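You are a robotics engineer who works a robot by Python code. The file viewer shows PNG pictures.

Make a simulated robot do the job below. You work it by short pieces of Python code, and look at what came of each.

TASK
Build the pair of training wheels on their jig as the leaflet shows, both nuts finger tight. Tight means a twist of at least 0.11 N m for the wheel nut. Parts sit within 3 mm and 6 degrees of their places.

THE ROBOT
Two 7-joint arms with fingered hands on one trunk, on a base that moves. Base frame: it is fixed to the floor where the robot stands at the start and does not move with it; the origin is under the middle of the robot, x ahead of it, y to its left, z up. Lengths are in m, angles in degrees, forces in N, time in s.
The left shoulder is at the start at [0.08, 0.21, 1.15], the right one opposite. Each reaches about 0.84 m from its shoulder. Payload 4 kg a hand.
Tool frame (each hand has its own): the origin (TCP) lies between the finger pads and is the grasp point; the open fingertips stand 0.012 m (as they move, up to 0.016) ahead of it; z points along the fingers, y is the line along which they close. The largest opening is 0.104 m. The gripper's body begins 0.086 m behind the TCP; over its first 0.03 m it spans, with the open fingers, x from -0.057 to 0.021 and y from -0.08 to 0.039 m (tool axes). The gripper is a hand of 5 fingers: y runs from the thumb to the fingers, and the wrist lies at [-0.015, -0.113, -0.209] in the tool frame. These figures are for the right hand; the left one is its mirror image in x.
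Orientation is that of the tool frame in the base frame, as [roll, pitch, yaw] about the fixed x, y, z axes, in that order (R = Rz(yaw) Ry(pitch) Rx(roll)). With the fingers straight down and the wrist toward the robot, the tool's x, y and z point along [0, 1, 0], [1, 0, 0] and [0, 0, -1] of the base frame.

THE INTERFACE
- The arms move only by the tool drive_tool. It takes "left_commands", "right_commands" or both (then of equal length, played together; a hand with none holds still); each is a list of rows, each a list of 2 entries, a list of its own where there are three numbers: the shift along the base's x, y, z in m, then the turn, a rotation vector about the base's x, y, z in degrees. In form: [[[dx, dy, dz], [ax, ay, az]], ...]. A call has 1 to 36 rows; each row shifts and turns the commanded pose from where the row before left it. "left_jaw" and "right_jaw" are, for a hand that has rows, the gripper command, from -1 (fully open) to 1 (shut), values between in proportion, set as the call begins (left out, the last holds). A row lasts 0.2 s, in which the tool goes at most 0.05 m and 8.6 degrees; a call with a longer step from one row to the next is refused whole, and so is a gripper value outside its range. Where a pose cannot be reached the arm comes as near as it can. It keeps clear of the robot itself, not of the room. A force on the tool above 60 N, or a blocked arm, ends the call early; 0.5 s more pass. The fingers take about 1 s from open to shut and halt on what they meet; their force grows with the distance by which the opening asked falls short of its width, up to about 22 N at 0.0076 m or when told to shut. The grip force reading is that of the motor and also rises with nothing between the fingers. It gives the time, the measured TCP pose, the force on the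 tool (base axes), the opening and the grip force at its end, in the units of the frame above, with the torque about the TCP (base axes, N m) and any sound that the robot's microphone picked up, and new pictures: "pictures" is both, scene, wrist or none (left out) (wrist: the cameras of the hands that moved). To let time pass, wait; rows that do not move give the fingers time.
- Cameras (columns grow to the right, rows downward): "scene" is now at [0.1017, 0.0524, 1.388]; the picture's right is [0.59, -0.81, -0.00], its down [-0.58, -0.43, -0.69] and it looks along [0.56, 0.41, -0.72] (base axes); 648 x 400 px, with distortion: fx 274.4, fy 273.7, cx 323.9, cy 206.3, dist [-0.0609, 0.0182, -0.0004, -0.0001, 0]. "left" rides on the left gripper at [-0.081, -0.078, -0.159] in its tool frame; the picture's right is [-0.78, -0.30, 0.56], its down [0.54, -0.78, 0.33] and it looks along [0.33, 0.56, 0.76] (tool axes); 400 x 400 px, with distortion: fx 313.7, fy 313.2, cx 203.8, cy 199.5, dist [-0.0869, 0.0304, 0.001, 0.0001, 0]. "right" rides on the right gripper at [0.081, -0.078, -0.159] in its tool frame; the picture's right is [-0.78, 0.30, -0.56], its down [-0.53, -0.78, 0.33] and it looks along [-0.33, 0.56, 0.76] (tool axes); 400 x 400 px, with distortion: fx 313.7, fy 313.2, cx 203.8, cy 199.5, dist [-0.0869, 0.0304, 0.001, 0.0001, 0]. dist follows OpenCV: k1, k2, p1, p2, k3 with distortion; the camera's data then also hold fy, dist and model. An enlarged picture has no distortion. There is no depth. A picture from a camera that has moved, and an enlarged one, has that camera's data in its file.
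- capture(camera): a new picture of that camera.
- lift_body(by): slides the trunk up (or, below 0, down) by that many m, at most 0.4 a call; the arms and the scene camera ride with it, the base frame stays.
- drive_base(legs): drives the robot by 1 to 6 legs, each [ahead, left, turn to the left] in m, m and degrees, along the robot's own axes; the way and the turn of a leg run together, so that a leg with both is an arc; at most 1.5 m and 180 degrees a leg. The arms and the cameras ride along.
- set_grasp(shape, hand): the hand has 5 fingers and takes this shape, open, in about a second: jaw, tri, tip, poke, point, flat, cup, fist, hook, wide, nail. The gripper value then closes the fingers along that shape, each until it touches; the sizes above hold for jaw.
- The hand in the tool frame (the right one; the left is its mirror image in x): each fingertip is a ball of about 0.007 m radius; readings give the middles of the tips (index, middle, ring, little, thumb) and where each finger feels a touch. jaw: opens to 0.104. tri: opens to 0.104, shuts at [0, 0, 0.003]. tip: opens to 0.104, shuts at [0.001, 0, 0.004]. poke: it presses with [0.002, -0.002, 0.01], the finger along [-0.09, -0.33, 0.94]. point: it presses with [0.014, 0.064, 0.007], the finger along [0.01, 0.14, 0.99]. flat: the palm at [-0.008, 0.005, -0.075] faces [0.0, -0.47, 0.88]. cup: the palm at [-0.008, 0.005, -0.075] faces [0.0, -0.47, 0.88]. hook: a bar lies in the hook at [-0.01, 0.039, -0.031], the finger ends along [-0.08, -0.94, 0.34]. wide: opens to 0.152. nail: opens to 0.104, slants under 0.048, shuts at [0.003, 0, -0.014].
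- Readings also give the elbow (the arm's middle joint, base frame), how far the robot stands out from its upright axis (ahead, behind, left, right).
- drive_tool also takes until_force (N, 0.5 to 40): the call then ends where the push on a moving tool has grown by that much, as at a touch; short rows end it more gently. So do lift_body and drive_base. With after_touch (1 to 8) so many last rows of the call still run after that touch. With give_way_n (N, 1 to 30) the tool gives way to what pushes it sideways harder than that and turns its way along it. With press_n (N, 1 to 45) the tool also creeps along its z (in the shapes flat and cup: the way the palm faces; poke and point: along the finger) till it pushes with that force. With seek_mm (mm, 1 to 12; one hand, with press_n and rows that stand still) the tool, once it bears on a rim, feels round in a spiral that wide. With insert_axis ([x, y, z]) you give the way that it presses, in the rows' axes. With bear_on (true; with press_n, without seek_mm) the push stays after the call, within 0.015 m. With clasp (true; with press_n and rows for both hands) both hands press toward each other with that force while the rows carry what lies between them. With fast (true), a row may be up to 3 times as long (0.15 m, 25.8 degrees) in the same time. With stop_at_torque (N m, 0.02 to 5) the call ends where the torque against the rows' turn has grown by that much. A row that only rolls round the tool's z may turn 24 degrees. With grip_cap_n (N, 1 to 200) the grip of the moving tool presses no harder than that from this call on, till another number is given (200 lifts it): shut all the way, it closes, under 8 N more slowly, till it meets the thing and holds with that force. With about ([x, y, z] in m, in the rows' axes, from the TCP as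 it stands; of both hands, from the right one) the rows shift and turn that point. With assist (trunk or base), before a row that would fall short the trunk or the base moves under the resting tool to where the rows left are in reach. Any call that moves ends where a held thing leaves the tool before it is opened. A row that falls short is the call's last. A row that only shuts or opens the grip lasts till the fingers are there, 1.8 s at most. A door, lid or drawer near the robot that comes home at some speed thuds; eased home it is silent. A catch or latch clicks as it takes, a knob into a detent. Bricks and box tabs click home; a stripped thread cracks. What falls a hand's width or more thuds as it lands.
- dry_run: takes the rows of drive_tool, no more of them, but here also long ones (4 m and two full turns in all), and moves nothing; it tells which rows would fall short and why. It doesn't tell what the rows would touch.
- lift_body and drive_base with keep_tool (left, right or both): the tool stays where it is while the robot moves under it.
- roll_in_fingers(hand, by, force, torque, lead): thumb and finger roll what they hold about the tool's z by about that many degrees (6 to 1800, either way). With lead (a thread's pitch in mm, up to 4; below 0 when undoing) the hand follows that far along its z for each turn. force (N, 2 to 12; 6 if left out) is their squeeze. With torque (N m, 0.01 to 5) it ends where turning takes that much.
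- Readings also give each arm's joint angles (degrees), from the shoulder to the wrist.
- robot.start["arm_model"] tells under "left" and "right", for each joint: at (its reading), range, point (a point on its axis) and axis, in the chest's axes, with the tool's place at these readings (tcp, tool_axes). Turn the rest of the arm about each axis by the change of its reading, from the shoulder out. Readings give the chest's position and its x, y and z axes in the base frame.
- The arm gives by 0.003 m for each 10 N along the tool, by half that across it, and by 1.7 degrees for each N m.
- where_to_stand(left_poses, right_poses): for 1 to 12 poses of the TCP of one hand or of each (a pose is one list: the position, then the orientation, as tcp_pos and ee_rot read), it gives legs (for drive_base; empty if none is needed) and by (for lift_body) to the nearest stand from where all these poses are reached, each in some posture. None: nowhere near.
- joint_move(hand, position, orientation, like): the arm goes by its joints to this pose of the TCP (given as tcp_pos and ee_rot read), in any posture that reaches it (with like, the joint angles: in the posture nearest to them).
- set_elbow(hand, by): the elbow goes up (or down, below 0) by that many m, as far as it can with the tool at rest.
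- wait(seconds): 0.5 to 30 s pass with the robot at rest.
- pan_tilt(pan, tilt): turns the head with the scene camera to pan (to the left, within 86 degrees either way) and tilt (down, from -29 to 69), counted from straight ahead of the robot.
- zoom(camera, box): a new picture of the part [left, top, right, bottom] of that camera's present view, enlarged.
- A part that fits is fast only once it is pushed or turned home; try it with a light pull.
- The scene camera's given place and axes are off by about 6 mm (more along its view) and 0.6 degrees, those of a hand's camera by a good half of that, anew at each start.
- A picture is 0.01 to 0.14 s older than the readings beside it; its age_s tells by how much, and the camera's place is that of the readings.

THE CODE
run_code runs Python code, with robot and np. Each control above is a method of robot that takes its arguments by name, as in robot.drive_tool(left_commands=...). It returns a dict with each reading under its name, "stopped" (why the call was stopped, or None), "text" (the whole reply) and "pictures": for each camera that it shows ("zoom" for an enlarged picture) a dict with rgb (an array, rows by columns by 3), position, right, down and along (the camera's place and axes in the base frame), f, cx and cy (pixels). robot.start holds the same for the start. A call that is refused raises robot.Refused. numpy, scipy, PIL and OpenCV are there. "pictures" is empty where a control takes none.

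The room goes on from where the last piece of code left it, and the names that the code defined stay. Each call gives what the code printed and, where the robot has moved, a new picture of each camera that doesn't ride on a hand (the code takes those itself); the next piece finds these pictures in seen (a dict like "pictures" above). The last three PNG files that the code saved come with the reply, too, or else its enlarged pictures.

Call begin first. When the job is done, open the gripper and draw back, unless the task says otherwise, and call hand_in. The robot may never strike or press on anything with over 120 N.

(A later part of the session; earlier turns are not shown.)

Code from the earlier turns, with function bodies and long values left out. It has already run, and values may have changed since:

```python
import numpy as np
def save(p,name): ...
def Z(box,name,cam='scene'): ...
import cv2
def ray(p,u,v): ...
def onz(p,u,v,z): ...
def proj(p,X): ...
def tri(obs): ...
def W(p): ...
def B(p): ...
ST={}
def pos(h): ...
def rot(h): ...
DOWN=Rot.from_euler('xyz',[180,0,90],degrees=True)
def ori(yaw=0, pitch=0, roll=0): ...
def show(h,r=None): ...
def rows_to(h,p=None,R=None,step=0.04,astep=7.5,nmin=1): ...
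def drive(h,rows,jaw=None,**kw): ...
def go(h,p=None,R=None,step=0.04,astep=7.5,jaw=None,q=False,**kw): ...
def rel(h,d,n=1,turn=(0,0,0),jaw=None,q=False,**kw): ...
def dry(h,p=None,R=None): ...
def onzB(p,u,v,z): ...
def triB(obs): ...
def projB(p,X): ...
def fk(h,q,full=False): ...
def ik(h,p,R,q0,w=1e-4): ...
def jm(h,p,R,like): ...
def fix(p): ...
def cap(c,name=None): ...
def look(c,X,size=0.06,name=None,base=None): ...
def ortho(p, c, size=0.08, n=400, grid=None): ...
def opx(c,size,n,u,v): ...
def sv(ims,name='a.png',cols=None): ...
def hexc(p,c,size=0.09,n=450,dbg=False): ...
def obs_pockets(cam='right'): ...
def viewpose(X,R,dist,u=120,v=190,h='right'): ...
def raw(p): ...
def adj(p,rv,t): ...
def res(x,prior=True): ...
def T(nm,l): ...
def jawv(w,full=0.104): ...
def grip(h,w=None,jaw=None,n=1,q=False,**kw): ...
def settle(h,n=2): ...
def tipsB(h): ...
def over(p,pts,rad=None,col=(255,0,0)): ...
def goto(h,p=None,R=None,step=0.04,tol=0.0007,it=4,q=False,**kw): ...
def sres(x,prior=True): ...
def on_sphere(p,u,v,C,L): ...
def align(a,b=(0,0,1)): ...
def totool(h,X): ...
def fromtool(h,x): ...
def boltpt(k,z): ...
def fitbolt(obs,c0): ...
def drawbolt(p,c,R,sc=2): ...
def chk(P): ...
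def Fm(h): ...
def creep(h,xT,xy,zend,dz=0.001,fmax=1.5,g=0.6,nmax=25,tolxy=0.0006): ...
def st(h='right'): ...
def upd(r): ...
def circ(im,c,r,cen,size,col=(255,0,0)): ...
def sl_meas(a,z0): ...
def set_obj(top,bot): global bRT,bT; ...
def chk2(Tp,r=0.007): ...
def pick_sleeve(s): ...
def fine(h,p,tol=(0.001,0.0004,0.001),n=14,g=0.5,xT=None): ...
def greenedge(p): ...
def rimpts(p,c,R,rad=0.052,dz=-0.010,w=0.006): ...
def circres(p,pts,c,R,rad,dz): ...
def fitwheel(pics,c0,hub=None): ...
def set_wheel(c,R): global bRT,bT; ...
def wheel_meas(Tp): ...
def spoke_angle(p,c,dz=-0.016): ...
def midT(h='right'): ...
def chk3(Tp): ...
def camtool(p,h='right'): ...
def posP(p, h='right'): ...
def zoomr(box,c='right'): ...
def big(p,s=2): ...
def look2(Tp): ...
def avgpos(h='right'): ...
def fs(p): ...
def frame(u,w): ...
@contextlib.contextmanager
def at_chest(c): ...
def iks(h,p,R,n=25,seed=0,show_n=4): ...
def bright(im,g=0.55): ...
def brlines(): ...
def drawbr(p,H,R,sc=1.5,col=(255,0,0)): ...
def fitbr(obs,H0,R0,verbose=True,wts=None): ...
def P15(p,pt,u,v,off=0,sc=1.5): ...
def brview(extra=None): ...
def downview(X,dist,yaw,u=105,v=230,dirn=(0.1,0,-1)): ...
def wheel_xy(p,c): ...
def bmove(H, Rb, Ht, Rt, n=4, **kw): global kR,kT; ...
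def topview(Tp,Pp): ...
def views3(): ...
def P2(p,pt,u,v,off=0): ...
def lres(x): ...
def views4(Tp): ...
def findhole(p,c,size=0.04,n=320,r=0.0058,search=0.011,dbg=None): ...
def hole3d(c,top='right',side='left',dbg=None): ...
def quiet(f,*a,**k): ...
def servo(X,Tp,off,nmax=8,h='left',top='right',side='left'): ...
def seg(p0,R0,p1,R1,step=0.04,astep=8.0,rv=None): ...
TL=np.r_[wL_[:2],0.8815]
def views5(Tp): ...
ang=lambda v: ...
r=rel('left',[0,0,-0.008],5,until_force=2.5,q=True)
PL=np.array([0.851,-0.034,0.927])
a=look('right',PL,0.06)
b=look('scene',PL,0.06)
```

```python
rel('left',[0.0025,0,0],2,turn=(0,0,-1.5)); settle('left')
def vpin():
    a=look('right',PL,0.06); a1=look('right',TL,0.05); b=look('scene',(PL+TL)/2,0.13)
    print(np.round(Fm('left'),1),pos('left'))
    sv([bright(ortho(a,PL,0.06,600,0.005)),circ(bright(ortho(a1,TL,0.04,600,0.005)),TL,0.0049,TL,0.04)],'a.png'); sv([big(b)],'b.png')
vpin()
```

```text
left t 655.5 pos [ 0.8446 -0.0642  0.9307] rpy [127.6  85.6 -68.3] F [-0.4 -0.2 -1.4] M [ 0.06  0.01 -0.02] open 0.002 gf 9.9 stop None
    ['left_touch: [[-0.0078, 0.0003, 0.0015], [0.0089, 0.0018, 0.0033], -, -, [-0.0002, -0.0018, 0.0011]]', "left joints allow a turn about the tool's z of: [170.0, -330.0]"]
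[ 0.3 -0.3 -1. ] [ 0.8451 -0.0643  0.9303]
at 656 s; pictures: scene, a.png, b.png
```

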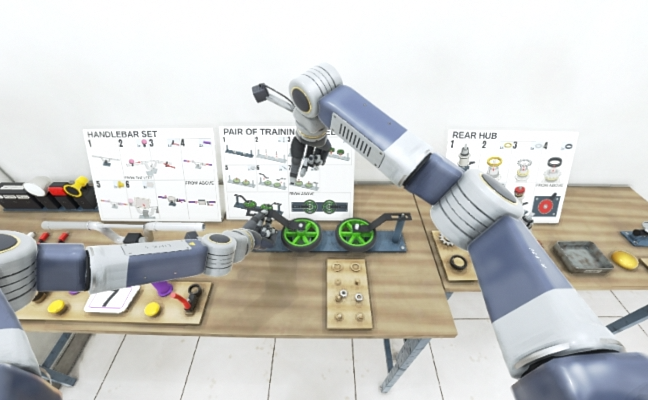

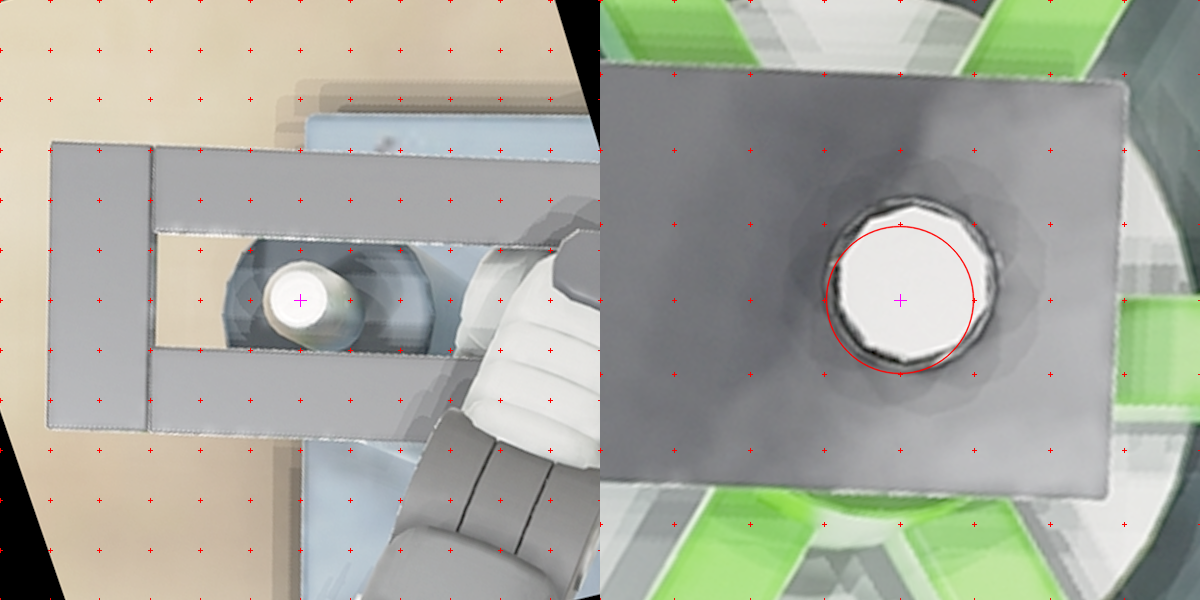

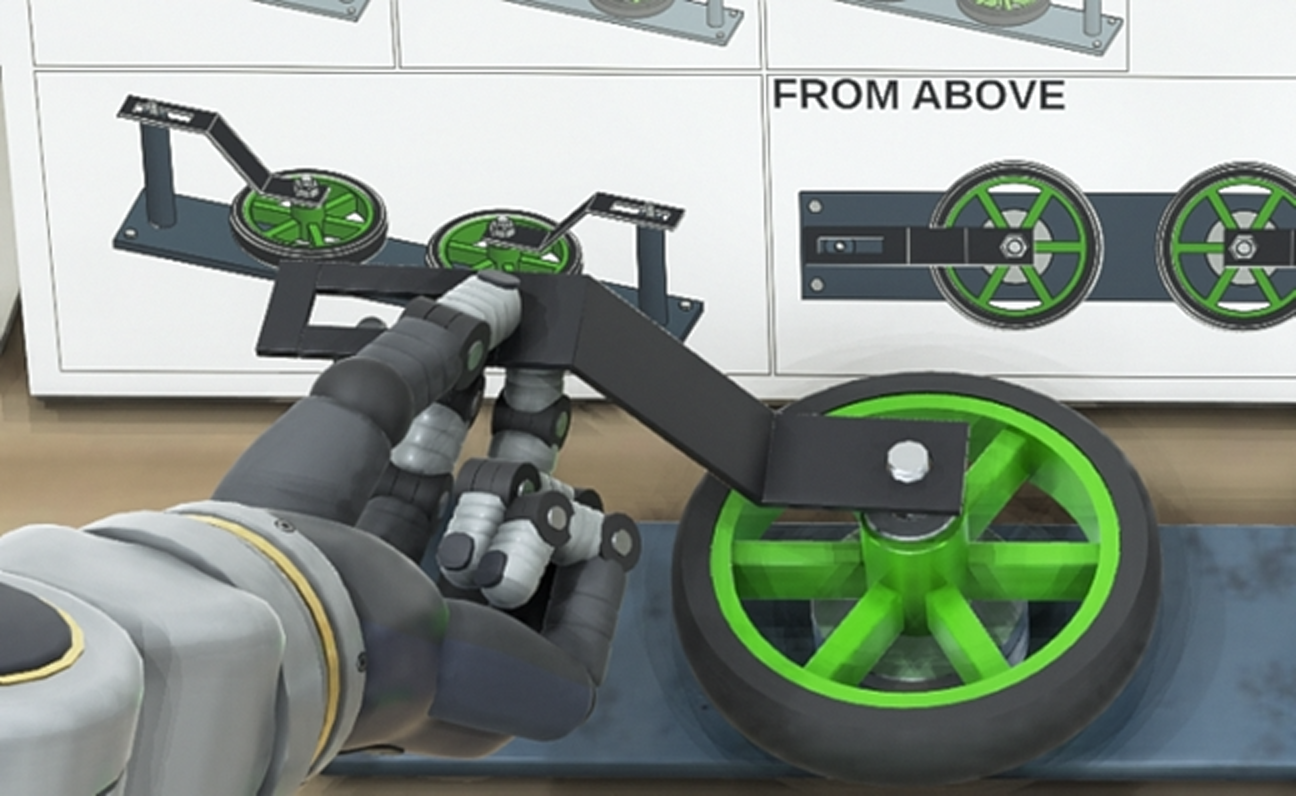

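```python
rel('left',[0,0,-0.009],6,until_force=2.5); settle('left'); vpin()
```

```text
left t 657.5 pos [ 0.8454 -0.0662  0.921 ] rpy [127.6  85.6 -68.4] F [ 1.1  0.2 -0.5] M [ 0.03 -0.   -0.01] open 0.0012 gf 10.1 stop None
    ['left_touch: [[-0.0078, 0.0003, 0.0017], [0.0098, 0.002, 0.0031], -, -, [-0.0007, -0.0024, 0.001]]', "left joints allow a turn about the tool's z of: [170.0, -330.0]"]
[ 0.3  0.4 -1.2] [ 0.8455 -0.066   0.921 ]
at 658 s; pictures: scene, a.png, b.png
```

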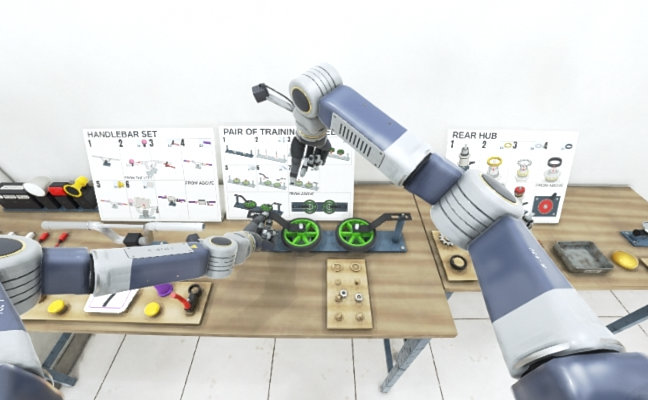

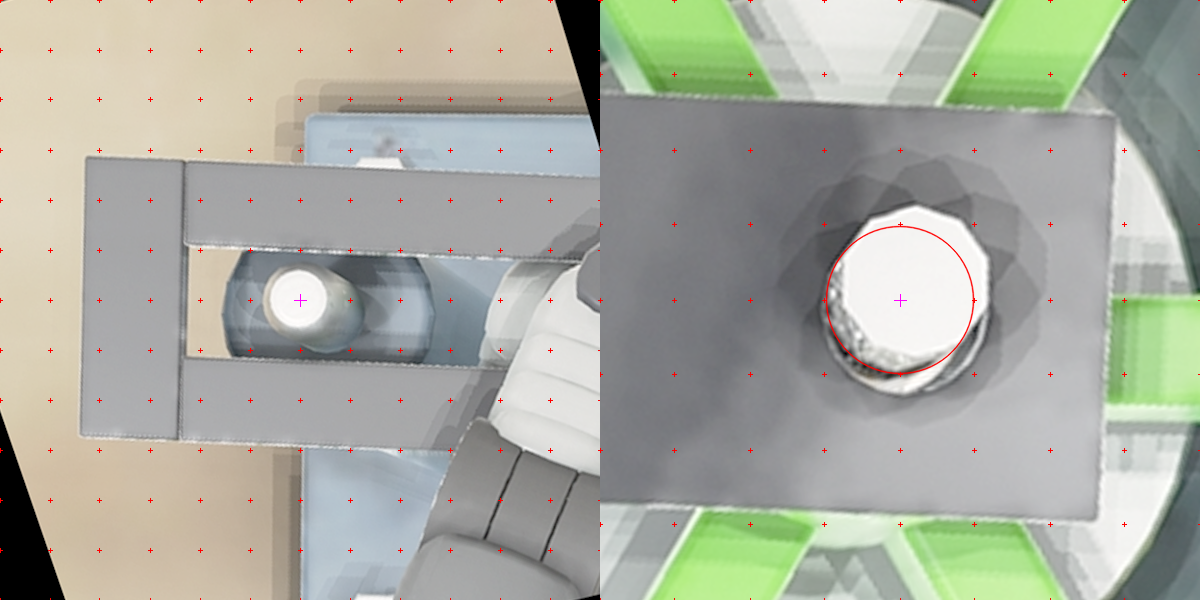

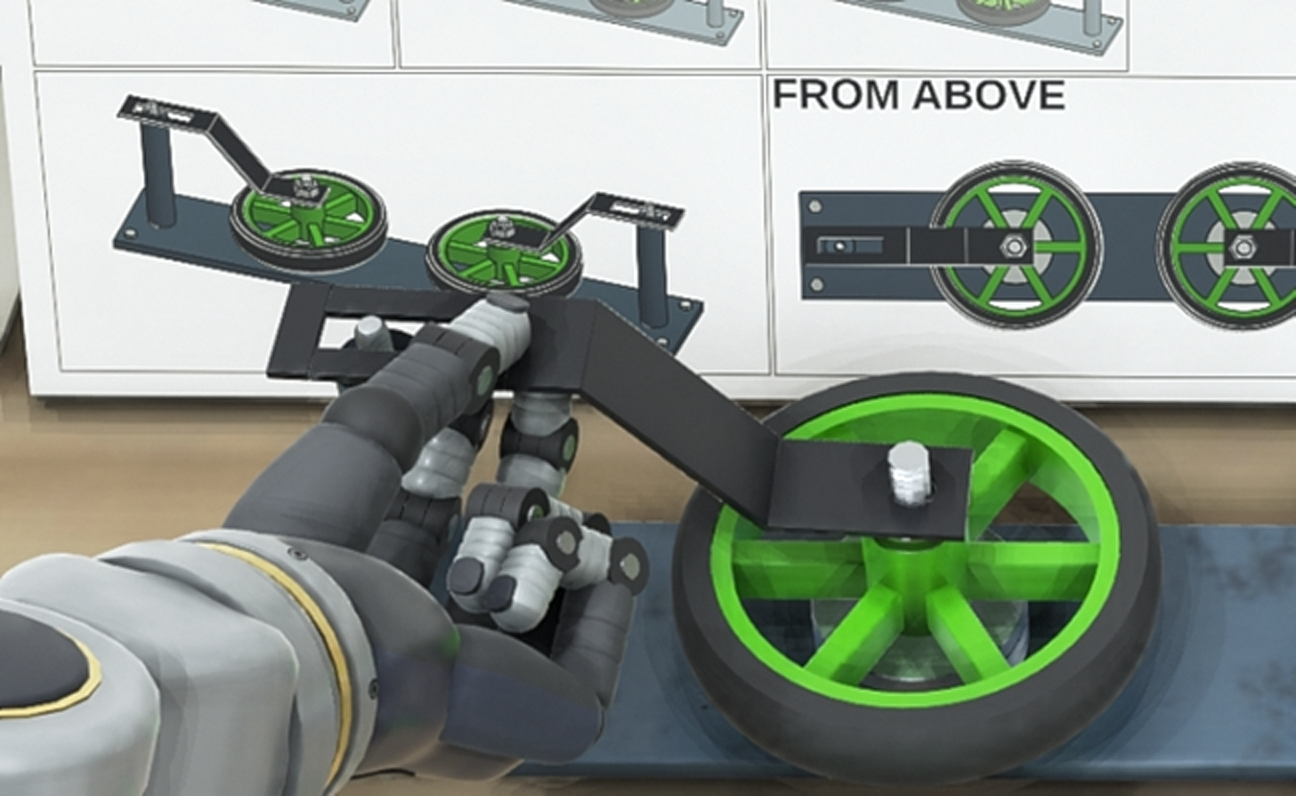

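```python
rel('left',[0,0,-0.007],7,until_force=2.0); settle('left'); vpin()
```

```text
left t 660.2 pos [ 0.8454 -0.0646  0.9153] rpy [127.6  85.6 -68.2] F [0.2 1.  0.9] M [ 0.01 -0.02 -0.03] open 0.0 gf 9.4 stop stopped in row 7 (left hand): the force on the tool changed by as much as was asked; the commanded pose now lies on the row's line, as far along as the tool got
    ['left_touch: [[-0.0093, 0.0006, 0.0028], [0.0094, 0.0015, 0.003], -, -, [-0.0003, -0.002, 0.0008]]', "left joints allow a turn about the tool's z of: [170.0, -330.0]", "stopped in row 7 (left hand): the force on the tool changed by as much as was asked; the commanded pose now lies on the row's line, as far along as the tool got"]
[-0.1  0.4 -0.2] [ 0.8454 -0.0646  0.9154]
at 661 s; pictures: scene, a.png, b.png
```

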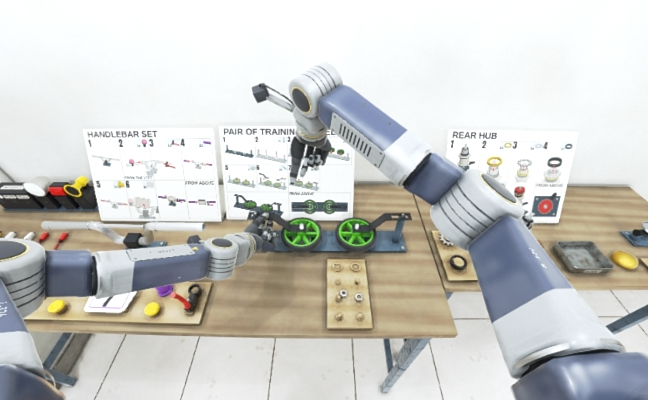

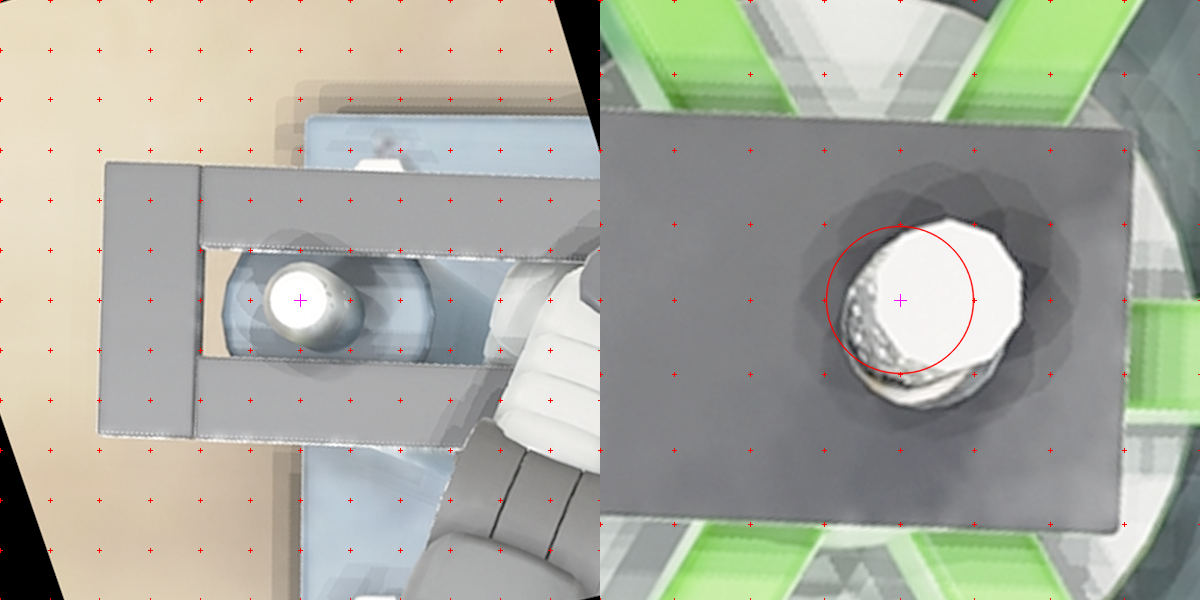

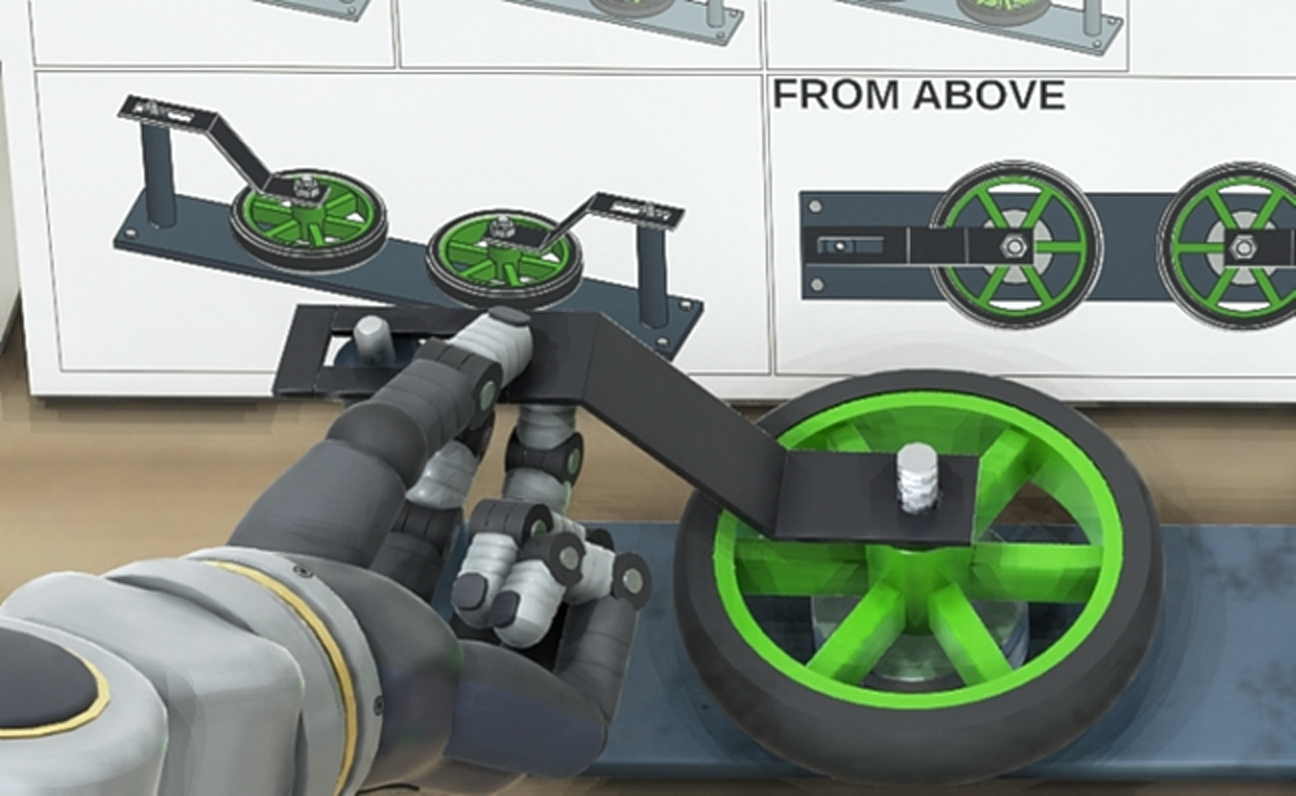

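```python
rel('left',[0,0.002,0],2); settle('left'); vpin()
```

```text
left t 661.3 pos [ 0.8461 -0.0627  0.9147] rpy [127.6  85.6 -68.3] F [ 0.5  0.1 -0.4] M [ 0.04 -0.01  0.02] open 0.0 gf 10.4 stop None
    ['left_touch: [[-0.009, -0.0001, 0.003], [0.0091, 0.0007, 0.0032], -, -, [-0.0003, -0.002, 0.0007]]', "left joints allow a turn about the tool's z of: [170.0, -330.0]"]
[ 0.4  0.4 -0.5] [ 0.8461 -0.0625  0.9148]
at 662 s; pictures: scene, a.png, b.png
```

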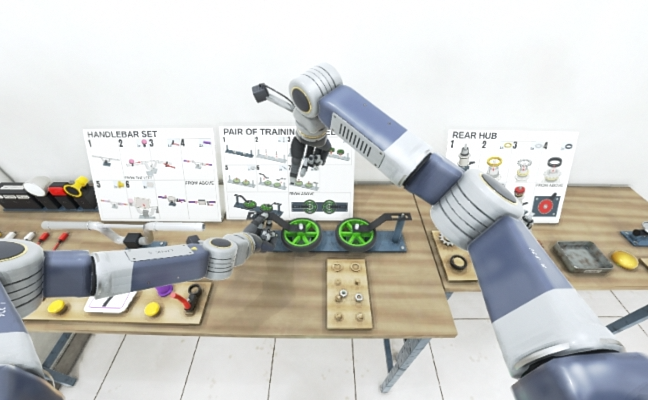

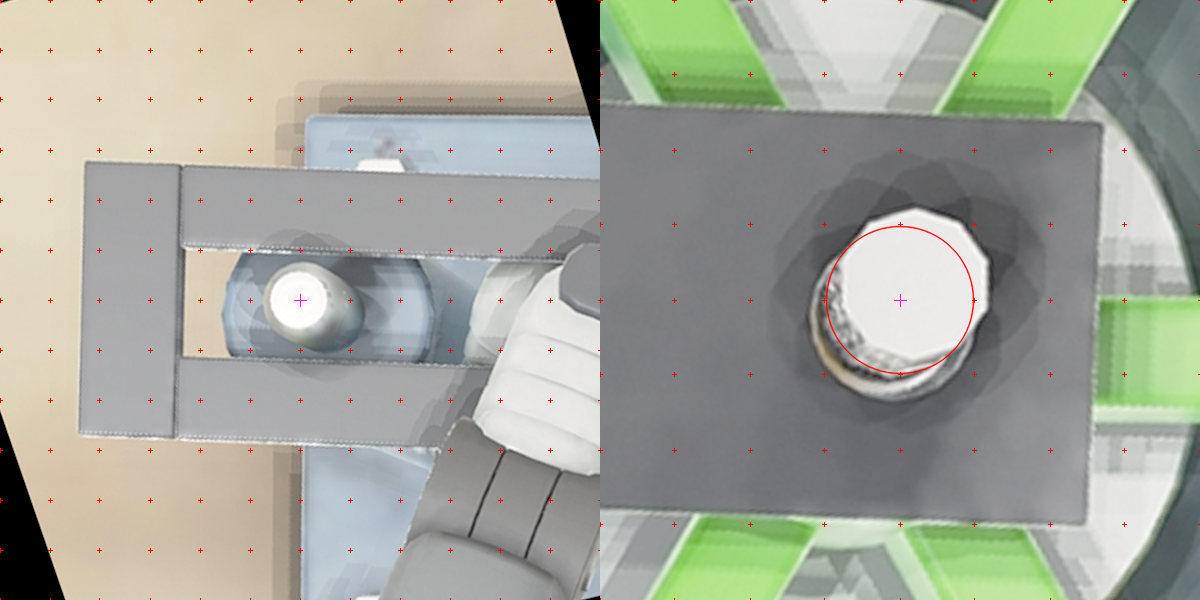

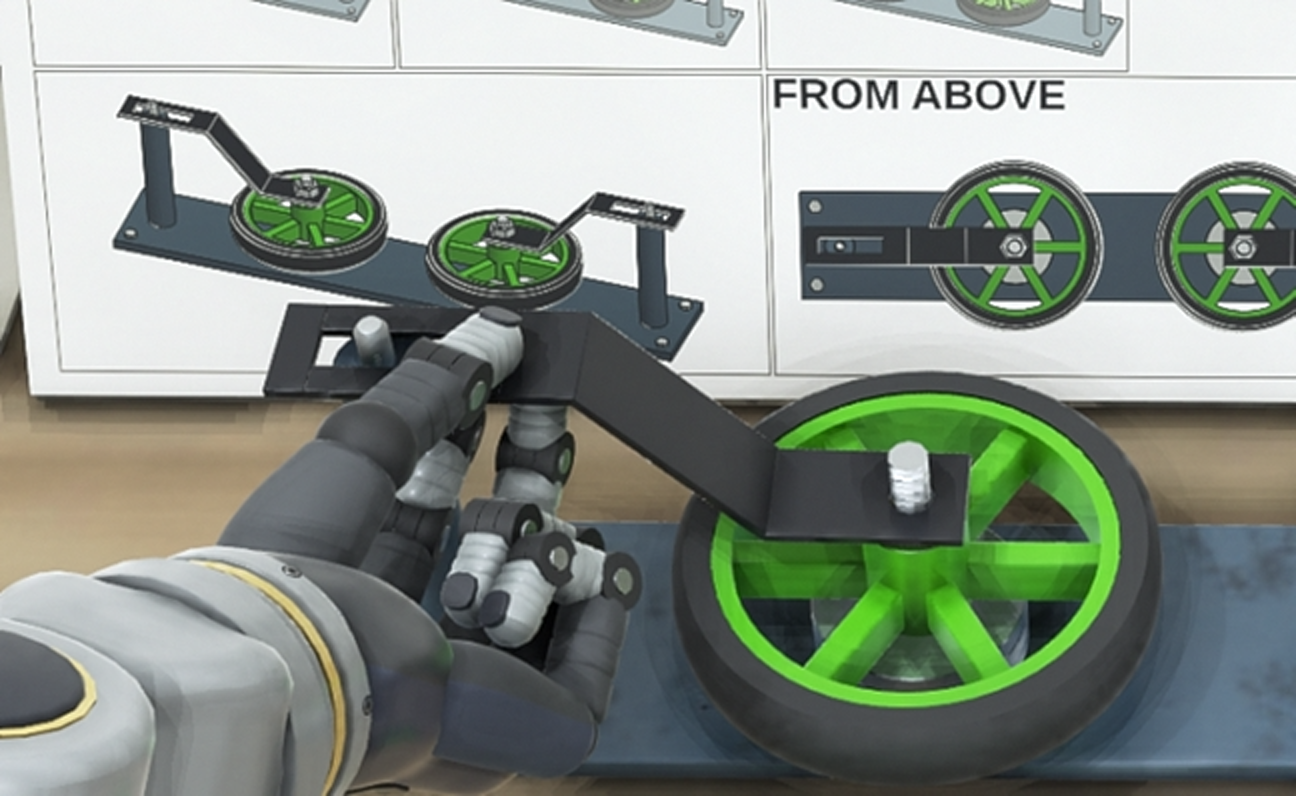

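```python
grip('left',0.028,n=2); settle('left'); vpin(); print(tipsB('left')); print(rot('left').as_matrix())
```

```text
left t 666.0 pos [ 0.8461 -0.0625  0.9149] rpy [127.6  85.6 -68.4] F [ 0.6 -0.7  0.2] M [-0.02 -0.01  0.02] open 0.0303 gf 0.1 stop None
    ['left_mean force: [-0.09, -0.05, 0.12]', 'right_mean force: [0.26, 0.11, 0.06]', "left joints allow a turn about the tool's z of: [170.0, -330.0]"]
   tips [[-0.0094, 0.0205, 0.0029], [0.009, 0.0212, 0.0035], [0.0243, -0.0071, -0.0561], [0.037, -0.0075, -0.0611], [0.0004, -0.0218, 0.0014]]
[ 0.  -0.2 -0.1] [ 0.8461 -0.0625  0.9149]
[[ 0.852  -0.0558  0.894 ]
 [ 0.8475 -0.0737  0.8945]
 [ 0.7859 -0.0708  0.9205]
 [ 0.7769 -0.0807  0.9218]
 [ 0.8467 -0.0618  0.9367]]
[[-0.2768  0.0283  0.9605]
 [-0.959  -0.0717 -0.2742]
 [ 0.061  -0.997   0.047 ]]
at 667 s; pictures: scene, a.png, b.png
```

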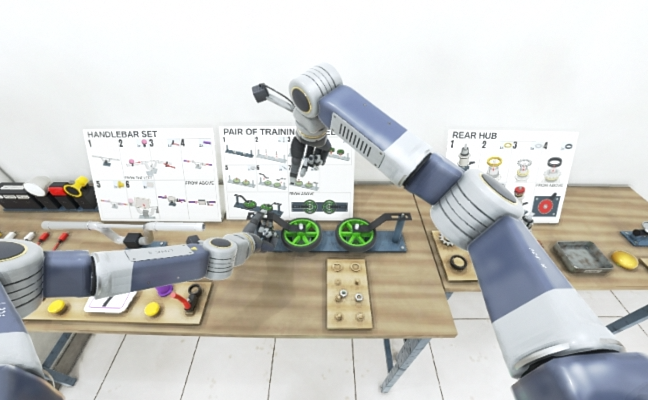

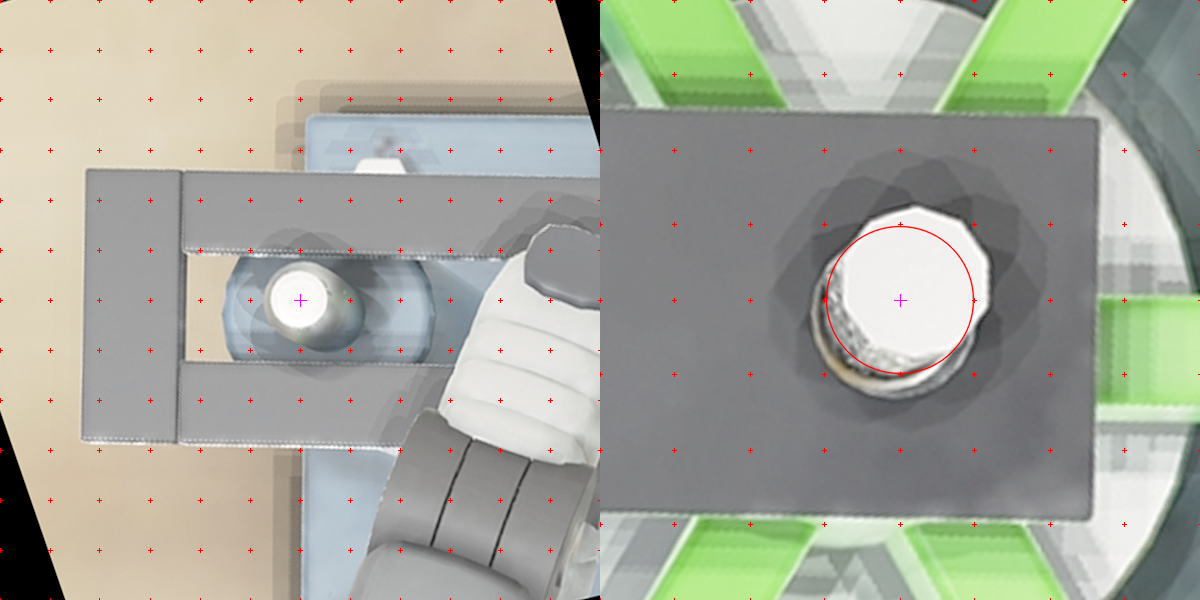

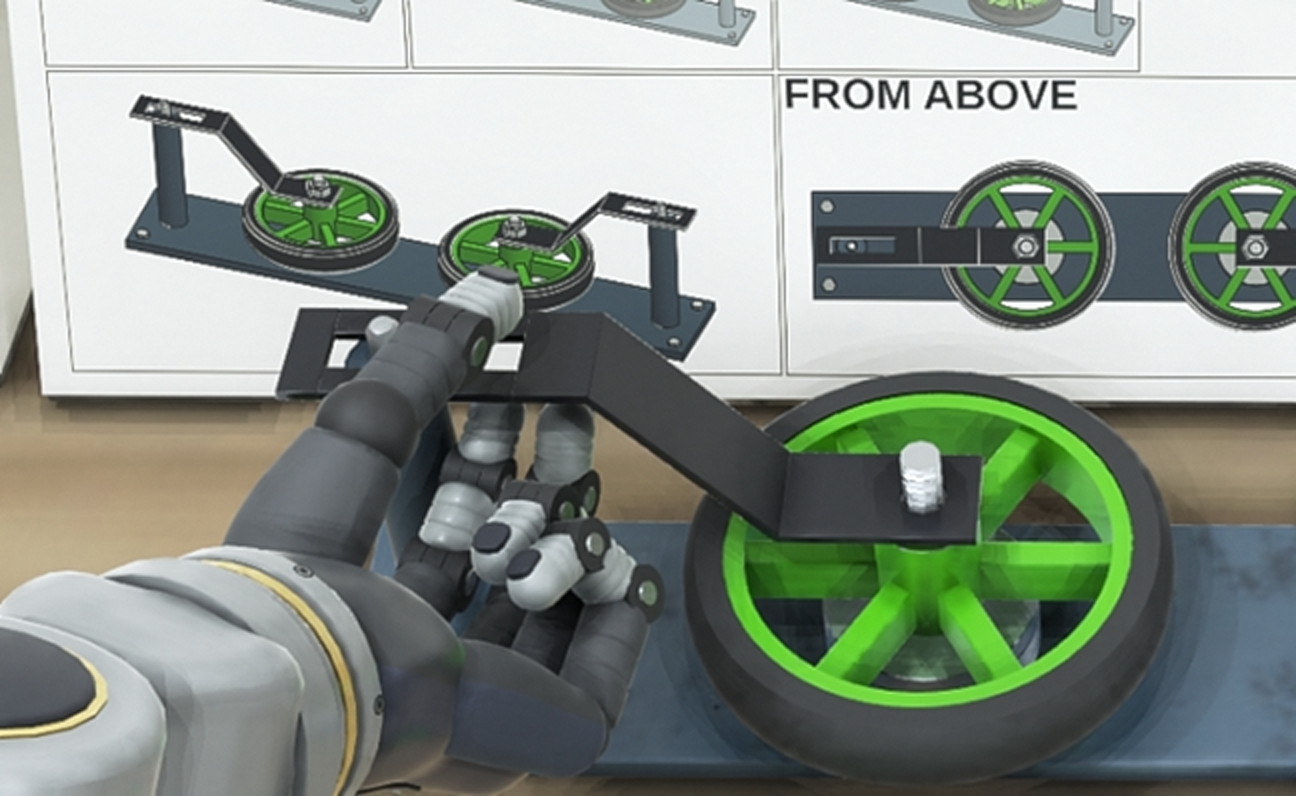

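```python
r=rel('left',[-0.04,0,0],10,until_force=3)
if not r['stopped']:
    r=rel('left',[-0.05,0,0.01],6,until_force=4)
if not r['stopped']:
    r=rel('left',[-0.03,0,0.10],5)
settle('left'); vpin()
```

```text
left t 668.9 pos [ 0.8049 -0.062   0.915 ] rpy [126.6  85.6 -69.3] F [-0.1  0.4  0.8] M [-0.02 -0.02 -0.03] open 0.0303 gf 0.1 stop None
    ["left joints allow a turn about the tool's z of: [160.0, -330.0]"]
left t 671.4 pos [ 0.7571 -0.0646  0.9255] rpy [127.4  85.7 -68.7] F [ 0.   1.  -0.5] M [ 0.   -0.01  0.02] open 0.0303 gf 0.0 stop None
    ["left joints allow a turn about the tool's z of: [150.0, -330.0]"]
left t 673.0 pos [ 0.7247 -0.0645  1.0249] rpy [133.   85.9 -62.8] F [-0.2 -0.5 -0.1] M [0.01 0.   0.02] open 0.0303 gf 0.1 stop None
    ["left joints allow a turn about the tool's z of: [90.0, -330.0]"]
[ 0.3 -0.3 -0. ] [ 0.7246 -0.0643  1.0248]
at 673 s; pictures: scene, a.png, b.png
```

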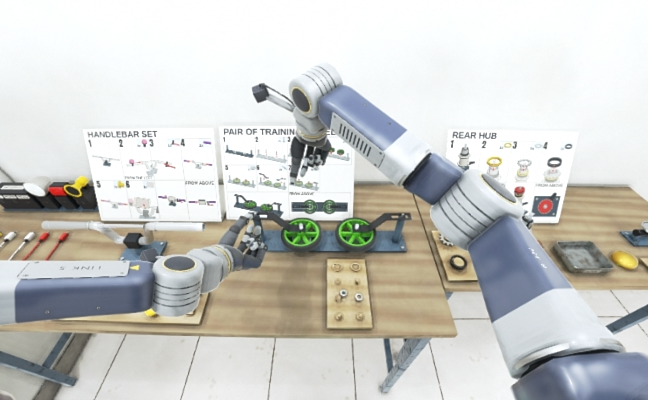

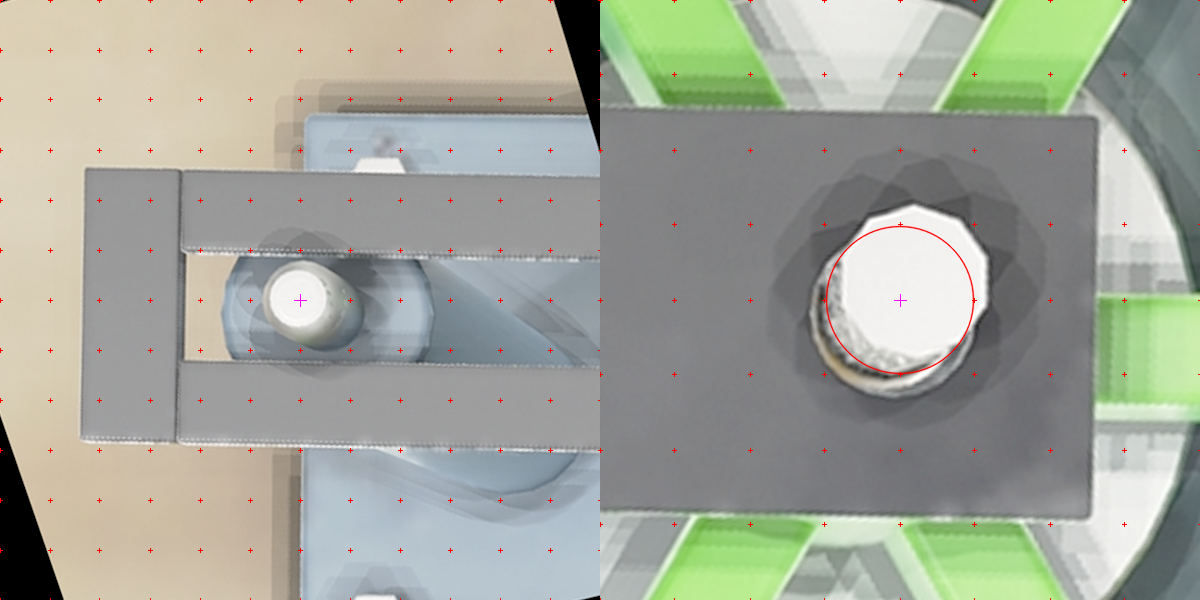

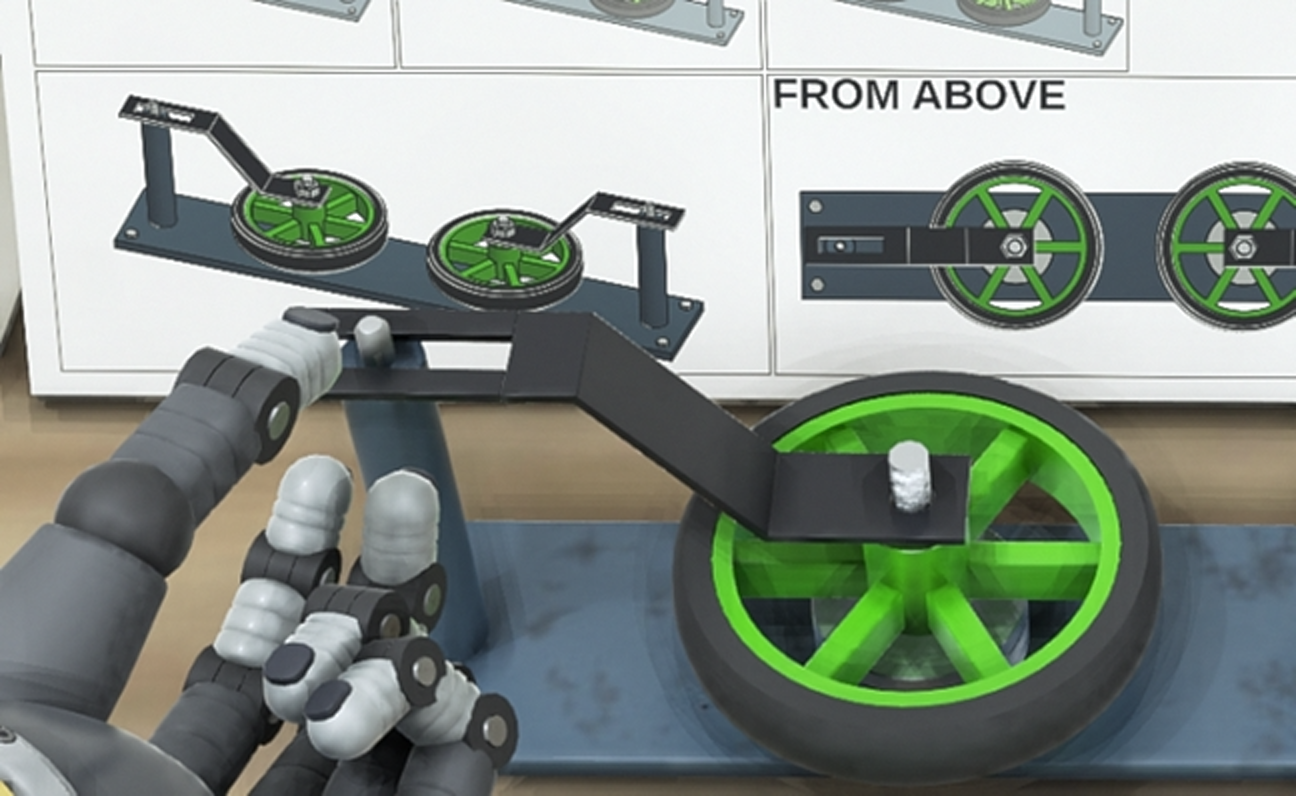

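```python
print(ST.keys())
print(ST.get('right_joints'), ST.get('left_joints'))
print(dry('left',pos('left')+[-0.02,0.14,0.02],rot('left')))
```

```text
dict_keys(['stopped', 'text', 't', 'left_tcp_pos', 'left_ee_rot', 'left_ft_force', 'left_moment', 'left_opening', 'left_finger_force', 'left_shape', 'left_fingertips', 'left_joint angles', 'left_elbow', 'right_tcp_pos', 'right_ee_rot', 'right_ft_force', 'right_moment', 'right_opening', 'right_finger_force', 'right_shape', 'right_fingertips', 'right_joint angles', 'right_elbow', 'trunk travel left (down, up)', 'robot x, y, heading', 'stands out', 'chest position', 'chest axes', 'head pan, tilt', "right joints allow a turn about the tool's z of", 'left_mean force', 'right_mean force', 'stopped in row 5 (right hand)', 'stopped in row 3 (right hand)', 'stopped in row 8 (right hand)', 'stopped in row 4 (right hand)', 'stopped in row 16 (right hand)', "left joints allow a turn about the tool's z of", 'stopped in row 9 (right hand)', 'right hand out of reach, approached as far as the arm can', 'stopped in row 7 (left hand)'])
None None
every row is in reach
left fingertips at the last pose, as now bent (base frame): [[0.607, 0.38, 1.025], [0.61, 0.363, 1.025], [0.554, 0.338, 1.051], [0.549, 0.326, 1.052], [0.605, 0.373, 1.067]]
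{'stopped': None, 'text': 'every row is in reach\nleft fingertips at the last pose, as now bent (base frame): [[0.607, 0.38, 1.025], [0.61, 0.363, 1.025], [0.554, 0.338, 1.051], [0.549, 0.326, 1.052], [0.605, 0.373, 1.067]]', 'every row is in reach': '', 'left fingertips at the last pose, as now bent (base frame)': [[0.607, 0.38, 1.025], [0.61, 0.363, 1.025], [0.554, 0.338, 1.051], [0.549, 0.326, 1.052], [0.605, 0.373, 1.067]], 'pictures': {}}
at 673 s; pictures: scene
```

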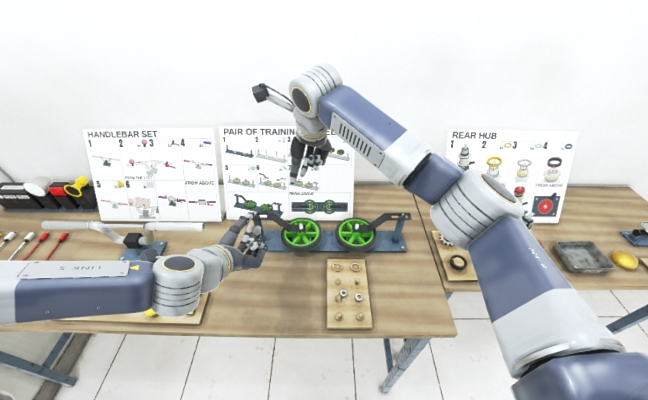

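```python
rel('left',[-0.02,0.14,0.02],5)
NR=np.array([0.652,-0.3148,0.8264]); NL=np.array([0.6675,-0.2766,0.818])
p,R=downview((NR+NL)/2,0.24,45); print(p,(R*DOWN.inv()).as_euler('xyz',degrees=True))
d=dry('right',p,R)
print(ST['right_joint angles'],B(ST['right_elbow']))
```

```text
left t 674.9 pos [0.7073 0.0791 1.0439] rpy [131.   85.9 -65. ] F [ 0.1 -0.3 -0.5] M [ 0.03 -0.    0.02] open 0.0303 gf 0.2 stop None
    ["left joints allow a turn about the tool's z of: [140.0, -300.0]"]
[ 0.7029 -0.3288  0.8812] [ 3.6792 17.6999 44.5773]
every row is in reach
right fingertips at the last pose, as now bent (base frame): [[0.776, 0.029, 0.871], [0.792, 0.022, 0.87], [0.807, 0.004, 0.935], [0.817, 0.0, 0.941], [0.767, -0.02, 0.886]]
[-1.8, 86.1, -63.0, 50.2, 56.1, -87.2, 64.0] [ 0.5835 -0.4348  1.2089]
at 675 s; pictures: scene
```

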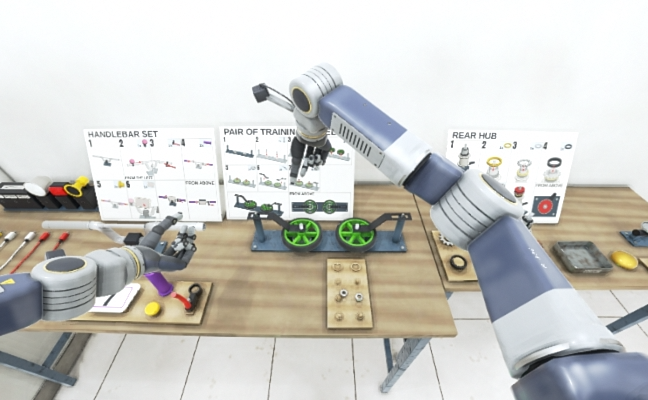

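```python
go('right',[0.70,-0.32,1.0],R)
upd(robot.set_grasp(shape='tip',hand='right')); grip('right',0.03,n=2)
go('right',p+[0,0,0.005],R); settle('right')
print(ST['right_joint angles'],B(ST['right_elbow']))
a=look('right',(NR+NL)/2,0.09)
b=look('scene',(NR+NL)/2,0.06)
sv([circ(ortho(a,NR,0.04,600,0.005),NR,0.0085,NR,0.04),circ(ortho(a,NL,0.04,600,0.005),NL,0.0085,NL,0.04)],'a.png'); sv([big(b),big(a)[:, :600]],'b.png')
```

```text
right t 677.0 pos [ 0.7038 -0.3226  0.999 ] rpy [ 3.8 17.5 44.5] F [-0.  -0.3  0.7] M [-0.01  0.    0.03] open 0.0354 gf 0.1 stop None
    ["right joints allow a turn about the tool's z of: [150.0, -90.0]"]
right t 679.9 pos [ 0.704  -0.3224  0.9993] rpy [ 3.8 17.6 44.3] F [ 0.3  0.3 -1. ] M [ 0.01 -0.04  0.  ] open 0.0291 gf 0.0 stop None
    ['left_mean force: [0.03, -0.19, -0.07]', 'right_mean force: [0.19, 0.16, -0.13]', "right joints allow a turn about the tool's z of: [150.0, -90.0]"]
   tips [[0.0005, 0.0215, 0.0036], [-0.0094, -0.0041, -0.0468], [-0.0255, -0.0062, -0.0554], [-0.0364, -0.0078, -0.0611], [0.0, -0.0229, 0.0035]]
right t 680.8 pos [ 0.7031 -0.3324  0.8812] rpy [ 3.9 18.  44.9] F [ 0.3  0.4 -1.1] M [-0.    0.01  0.01] open 0.0286 gf 0.0 stop None
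    ["right joints allow a turn about the tool's z of: [150.0, -90.0]"]
[35.9, 57.3, -77.8, 82.4, 59.9, -76.9, -1.8] [ 0.4747 -0.5905  1.0731]
at 681 s; pictures: scene, a.png
```

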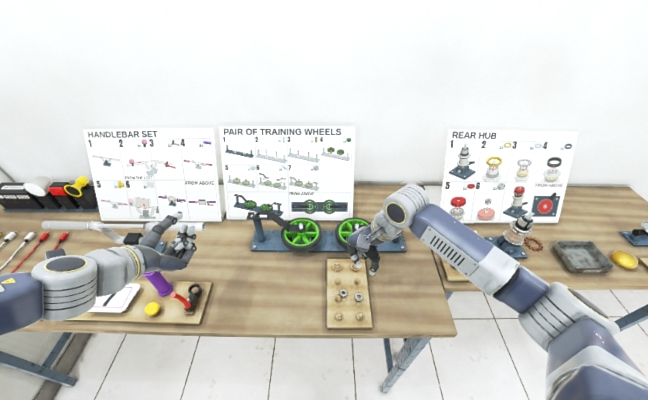

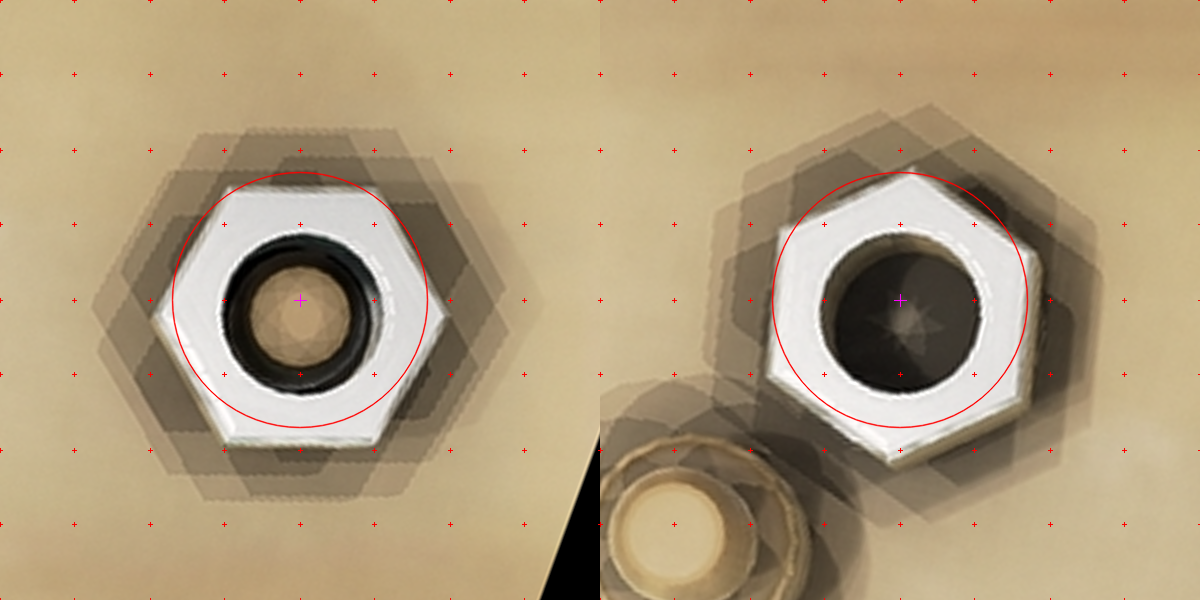

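```python
NR=np.array([0.6511,-0.3149,0.8264]); NL=np.array([0.6667,-0.2767,0.818])
go('right',[NR[0],NR[1],0.87],ori(60)); settle('right')
go('right',[NR[0],NR[1],0.845],ori(60),step=0.01); settle('right')
xT=np.array([0.0003,-0.0007,0.0035])
fine('right',[NR[0],NR[1],0.8385],tol=(0.0005,0.0005,0.001),xT=xT)
def vnut(N,size=0.05):
    a=look('right',N,0.07); b=look('scene',N,0.05)
    t=tipsB('right'); print('tips',t[0],t[4],'mid',(t[0]+t[4])/2,'posP',posP(a),'pos',pos('right'))
    im=over(a,[t[0],t[4]],0.007); im=over(im,[N],0.0085,(0,0,255))
    sv([cv2.resize(im['rgb'],(600,600),interpolation=cv2.INTER_CUBIC),big(b)[100:700,348:948]],'a.png'); return a,b
a,b=vnut(NR)
```

```text
right t 682.6 pos [ 0.6485 -0.3093  0.8754] rpy [-0.3  0.  60.1] F [-0.2 -0.2 -0.3] M [ 0.04  0.   -0.01] open 0.0286 gf 0.1 stop None
    ["right joints allow a turn about the tool's z of: [110.0, -170.0]"]
right t 684.2 pos [ 0.6478 -0.315   0.8451] rpy [ 0.   0.2 60. ] F [0.1 0.  0.8] M [ 0.01 -0.    0.01] open 0.0286 gf 0.1 stop None
    ["right joints allow a turn about the tool's z of: [120.0, -160.0]"]
fine ok 6 [ 0.6508 -0.3152  0.8378]
tips [ 0.6619 -0.2961  0.8369] [ 0.6399 -0.3346  0.8379] mid [ 0.6509 -0.3153  0.8374] posP [ 0.6517 -0.315   0.8414] pos [ 0.6514 -0.3147  0.8413]
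at 691 s; pictures: scene, a.png
```

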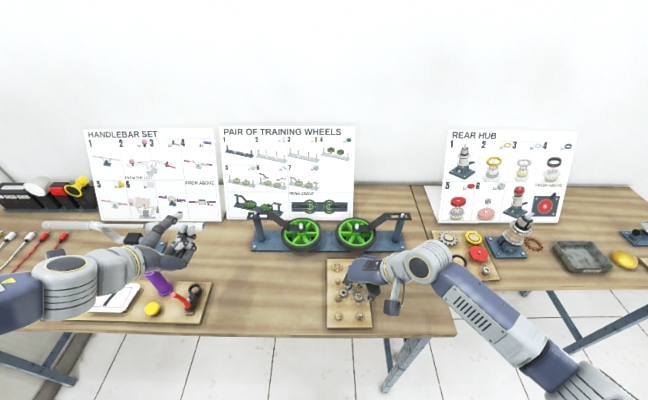

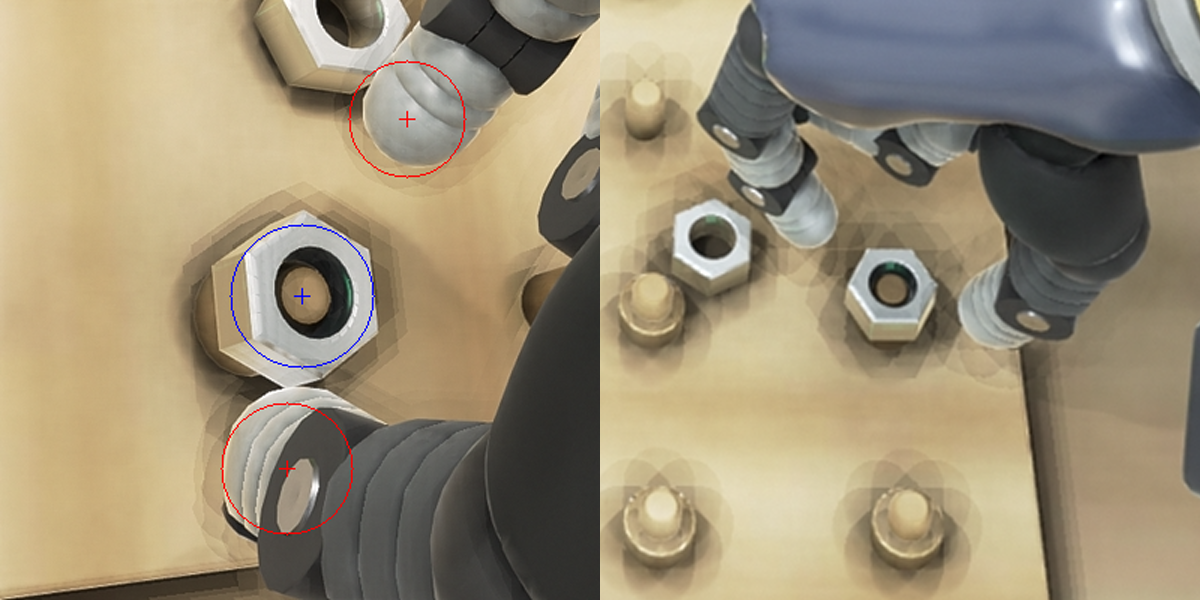

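```python
def hexpts(c,yaw,af=0.017):
    an=np.radians(yaw+30+60*np.arange(7)); r=af/np.sqrt(3)
    return np.array(c)+np.stack([r*np.cos(an),r*np.sin(an),0*an],1)
def ohex(im,c,yaw,cen,size,col=(255,0,0),af=0.017):
    n=im.shape[0]; P=hexpts(c,yaw,af)
    uv=np.stack([(n-1)/2-(P[:,1]-cen[1])/size*n,(n-1)/2-(P[:,0]-cen[0])/size*n],1)
    cv2.polylines(im,[np.round(uv*16).astype(np.int32)],True,col,1,cv2.LINE_AA,4); return im
sv([ohex(ortho(a,NR,0.04,600,0.005),NR,0,NR,0.04),ohex(ortho(b,NR,0.04,600,0.005),NR,0,NR,0.04)],'a.png')
print(B(a['position']),B(b['position']))
```

```text
[ 0.5423 -0.3432  1.004 ] [ 0.3217 -0.2197  1.4826]
at 691 s; pictures: a.png
```

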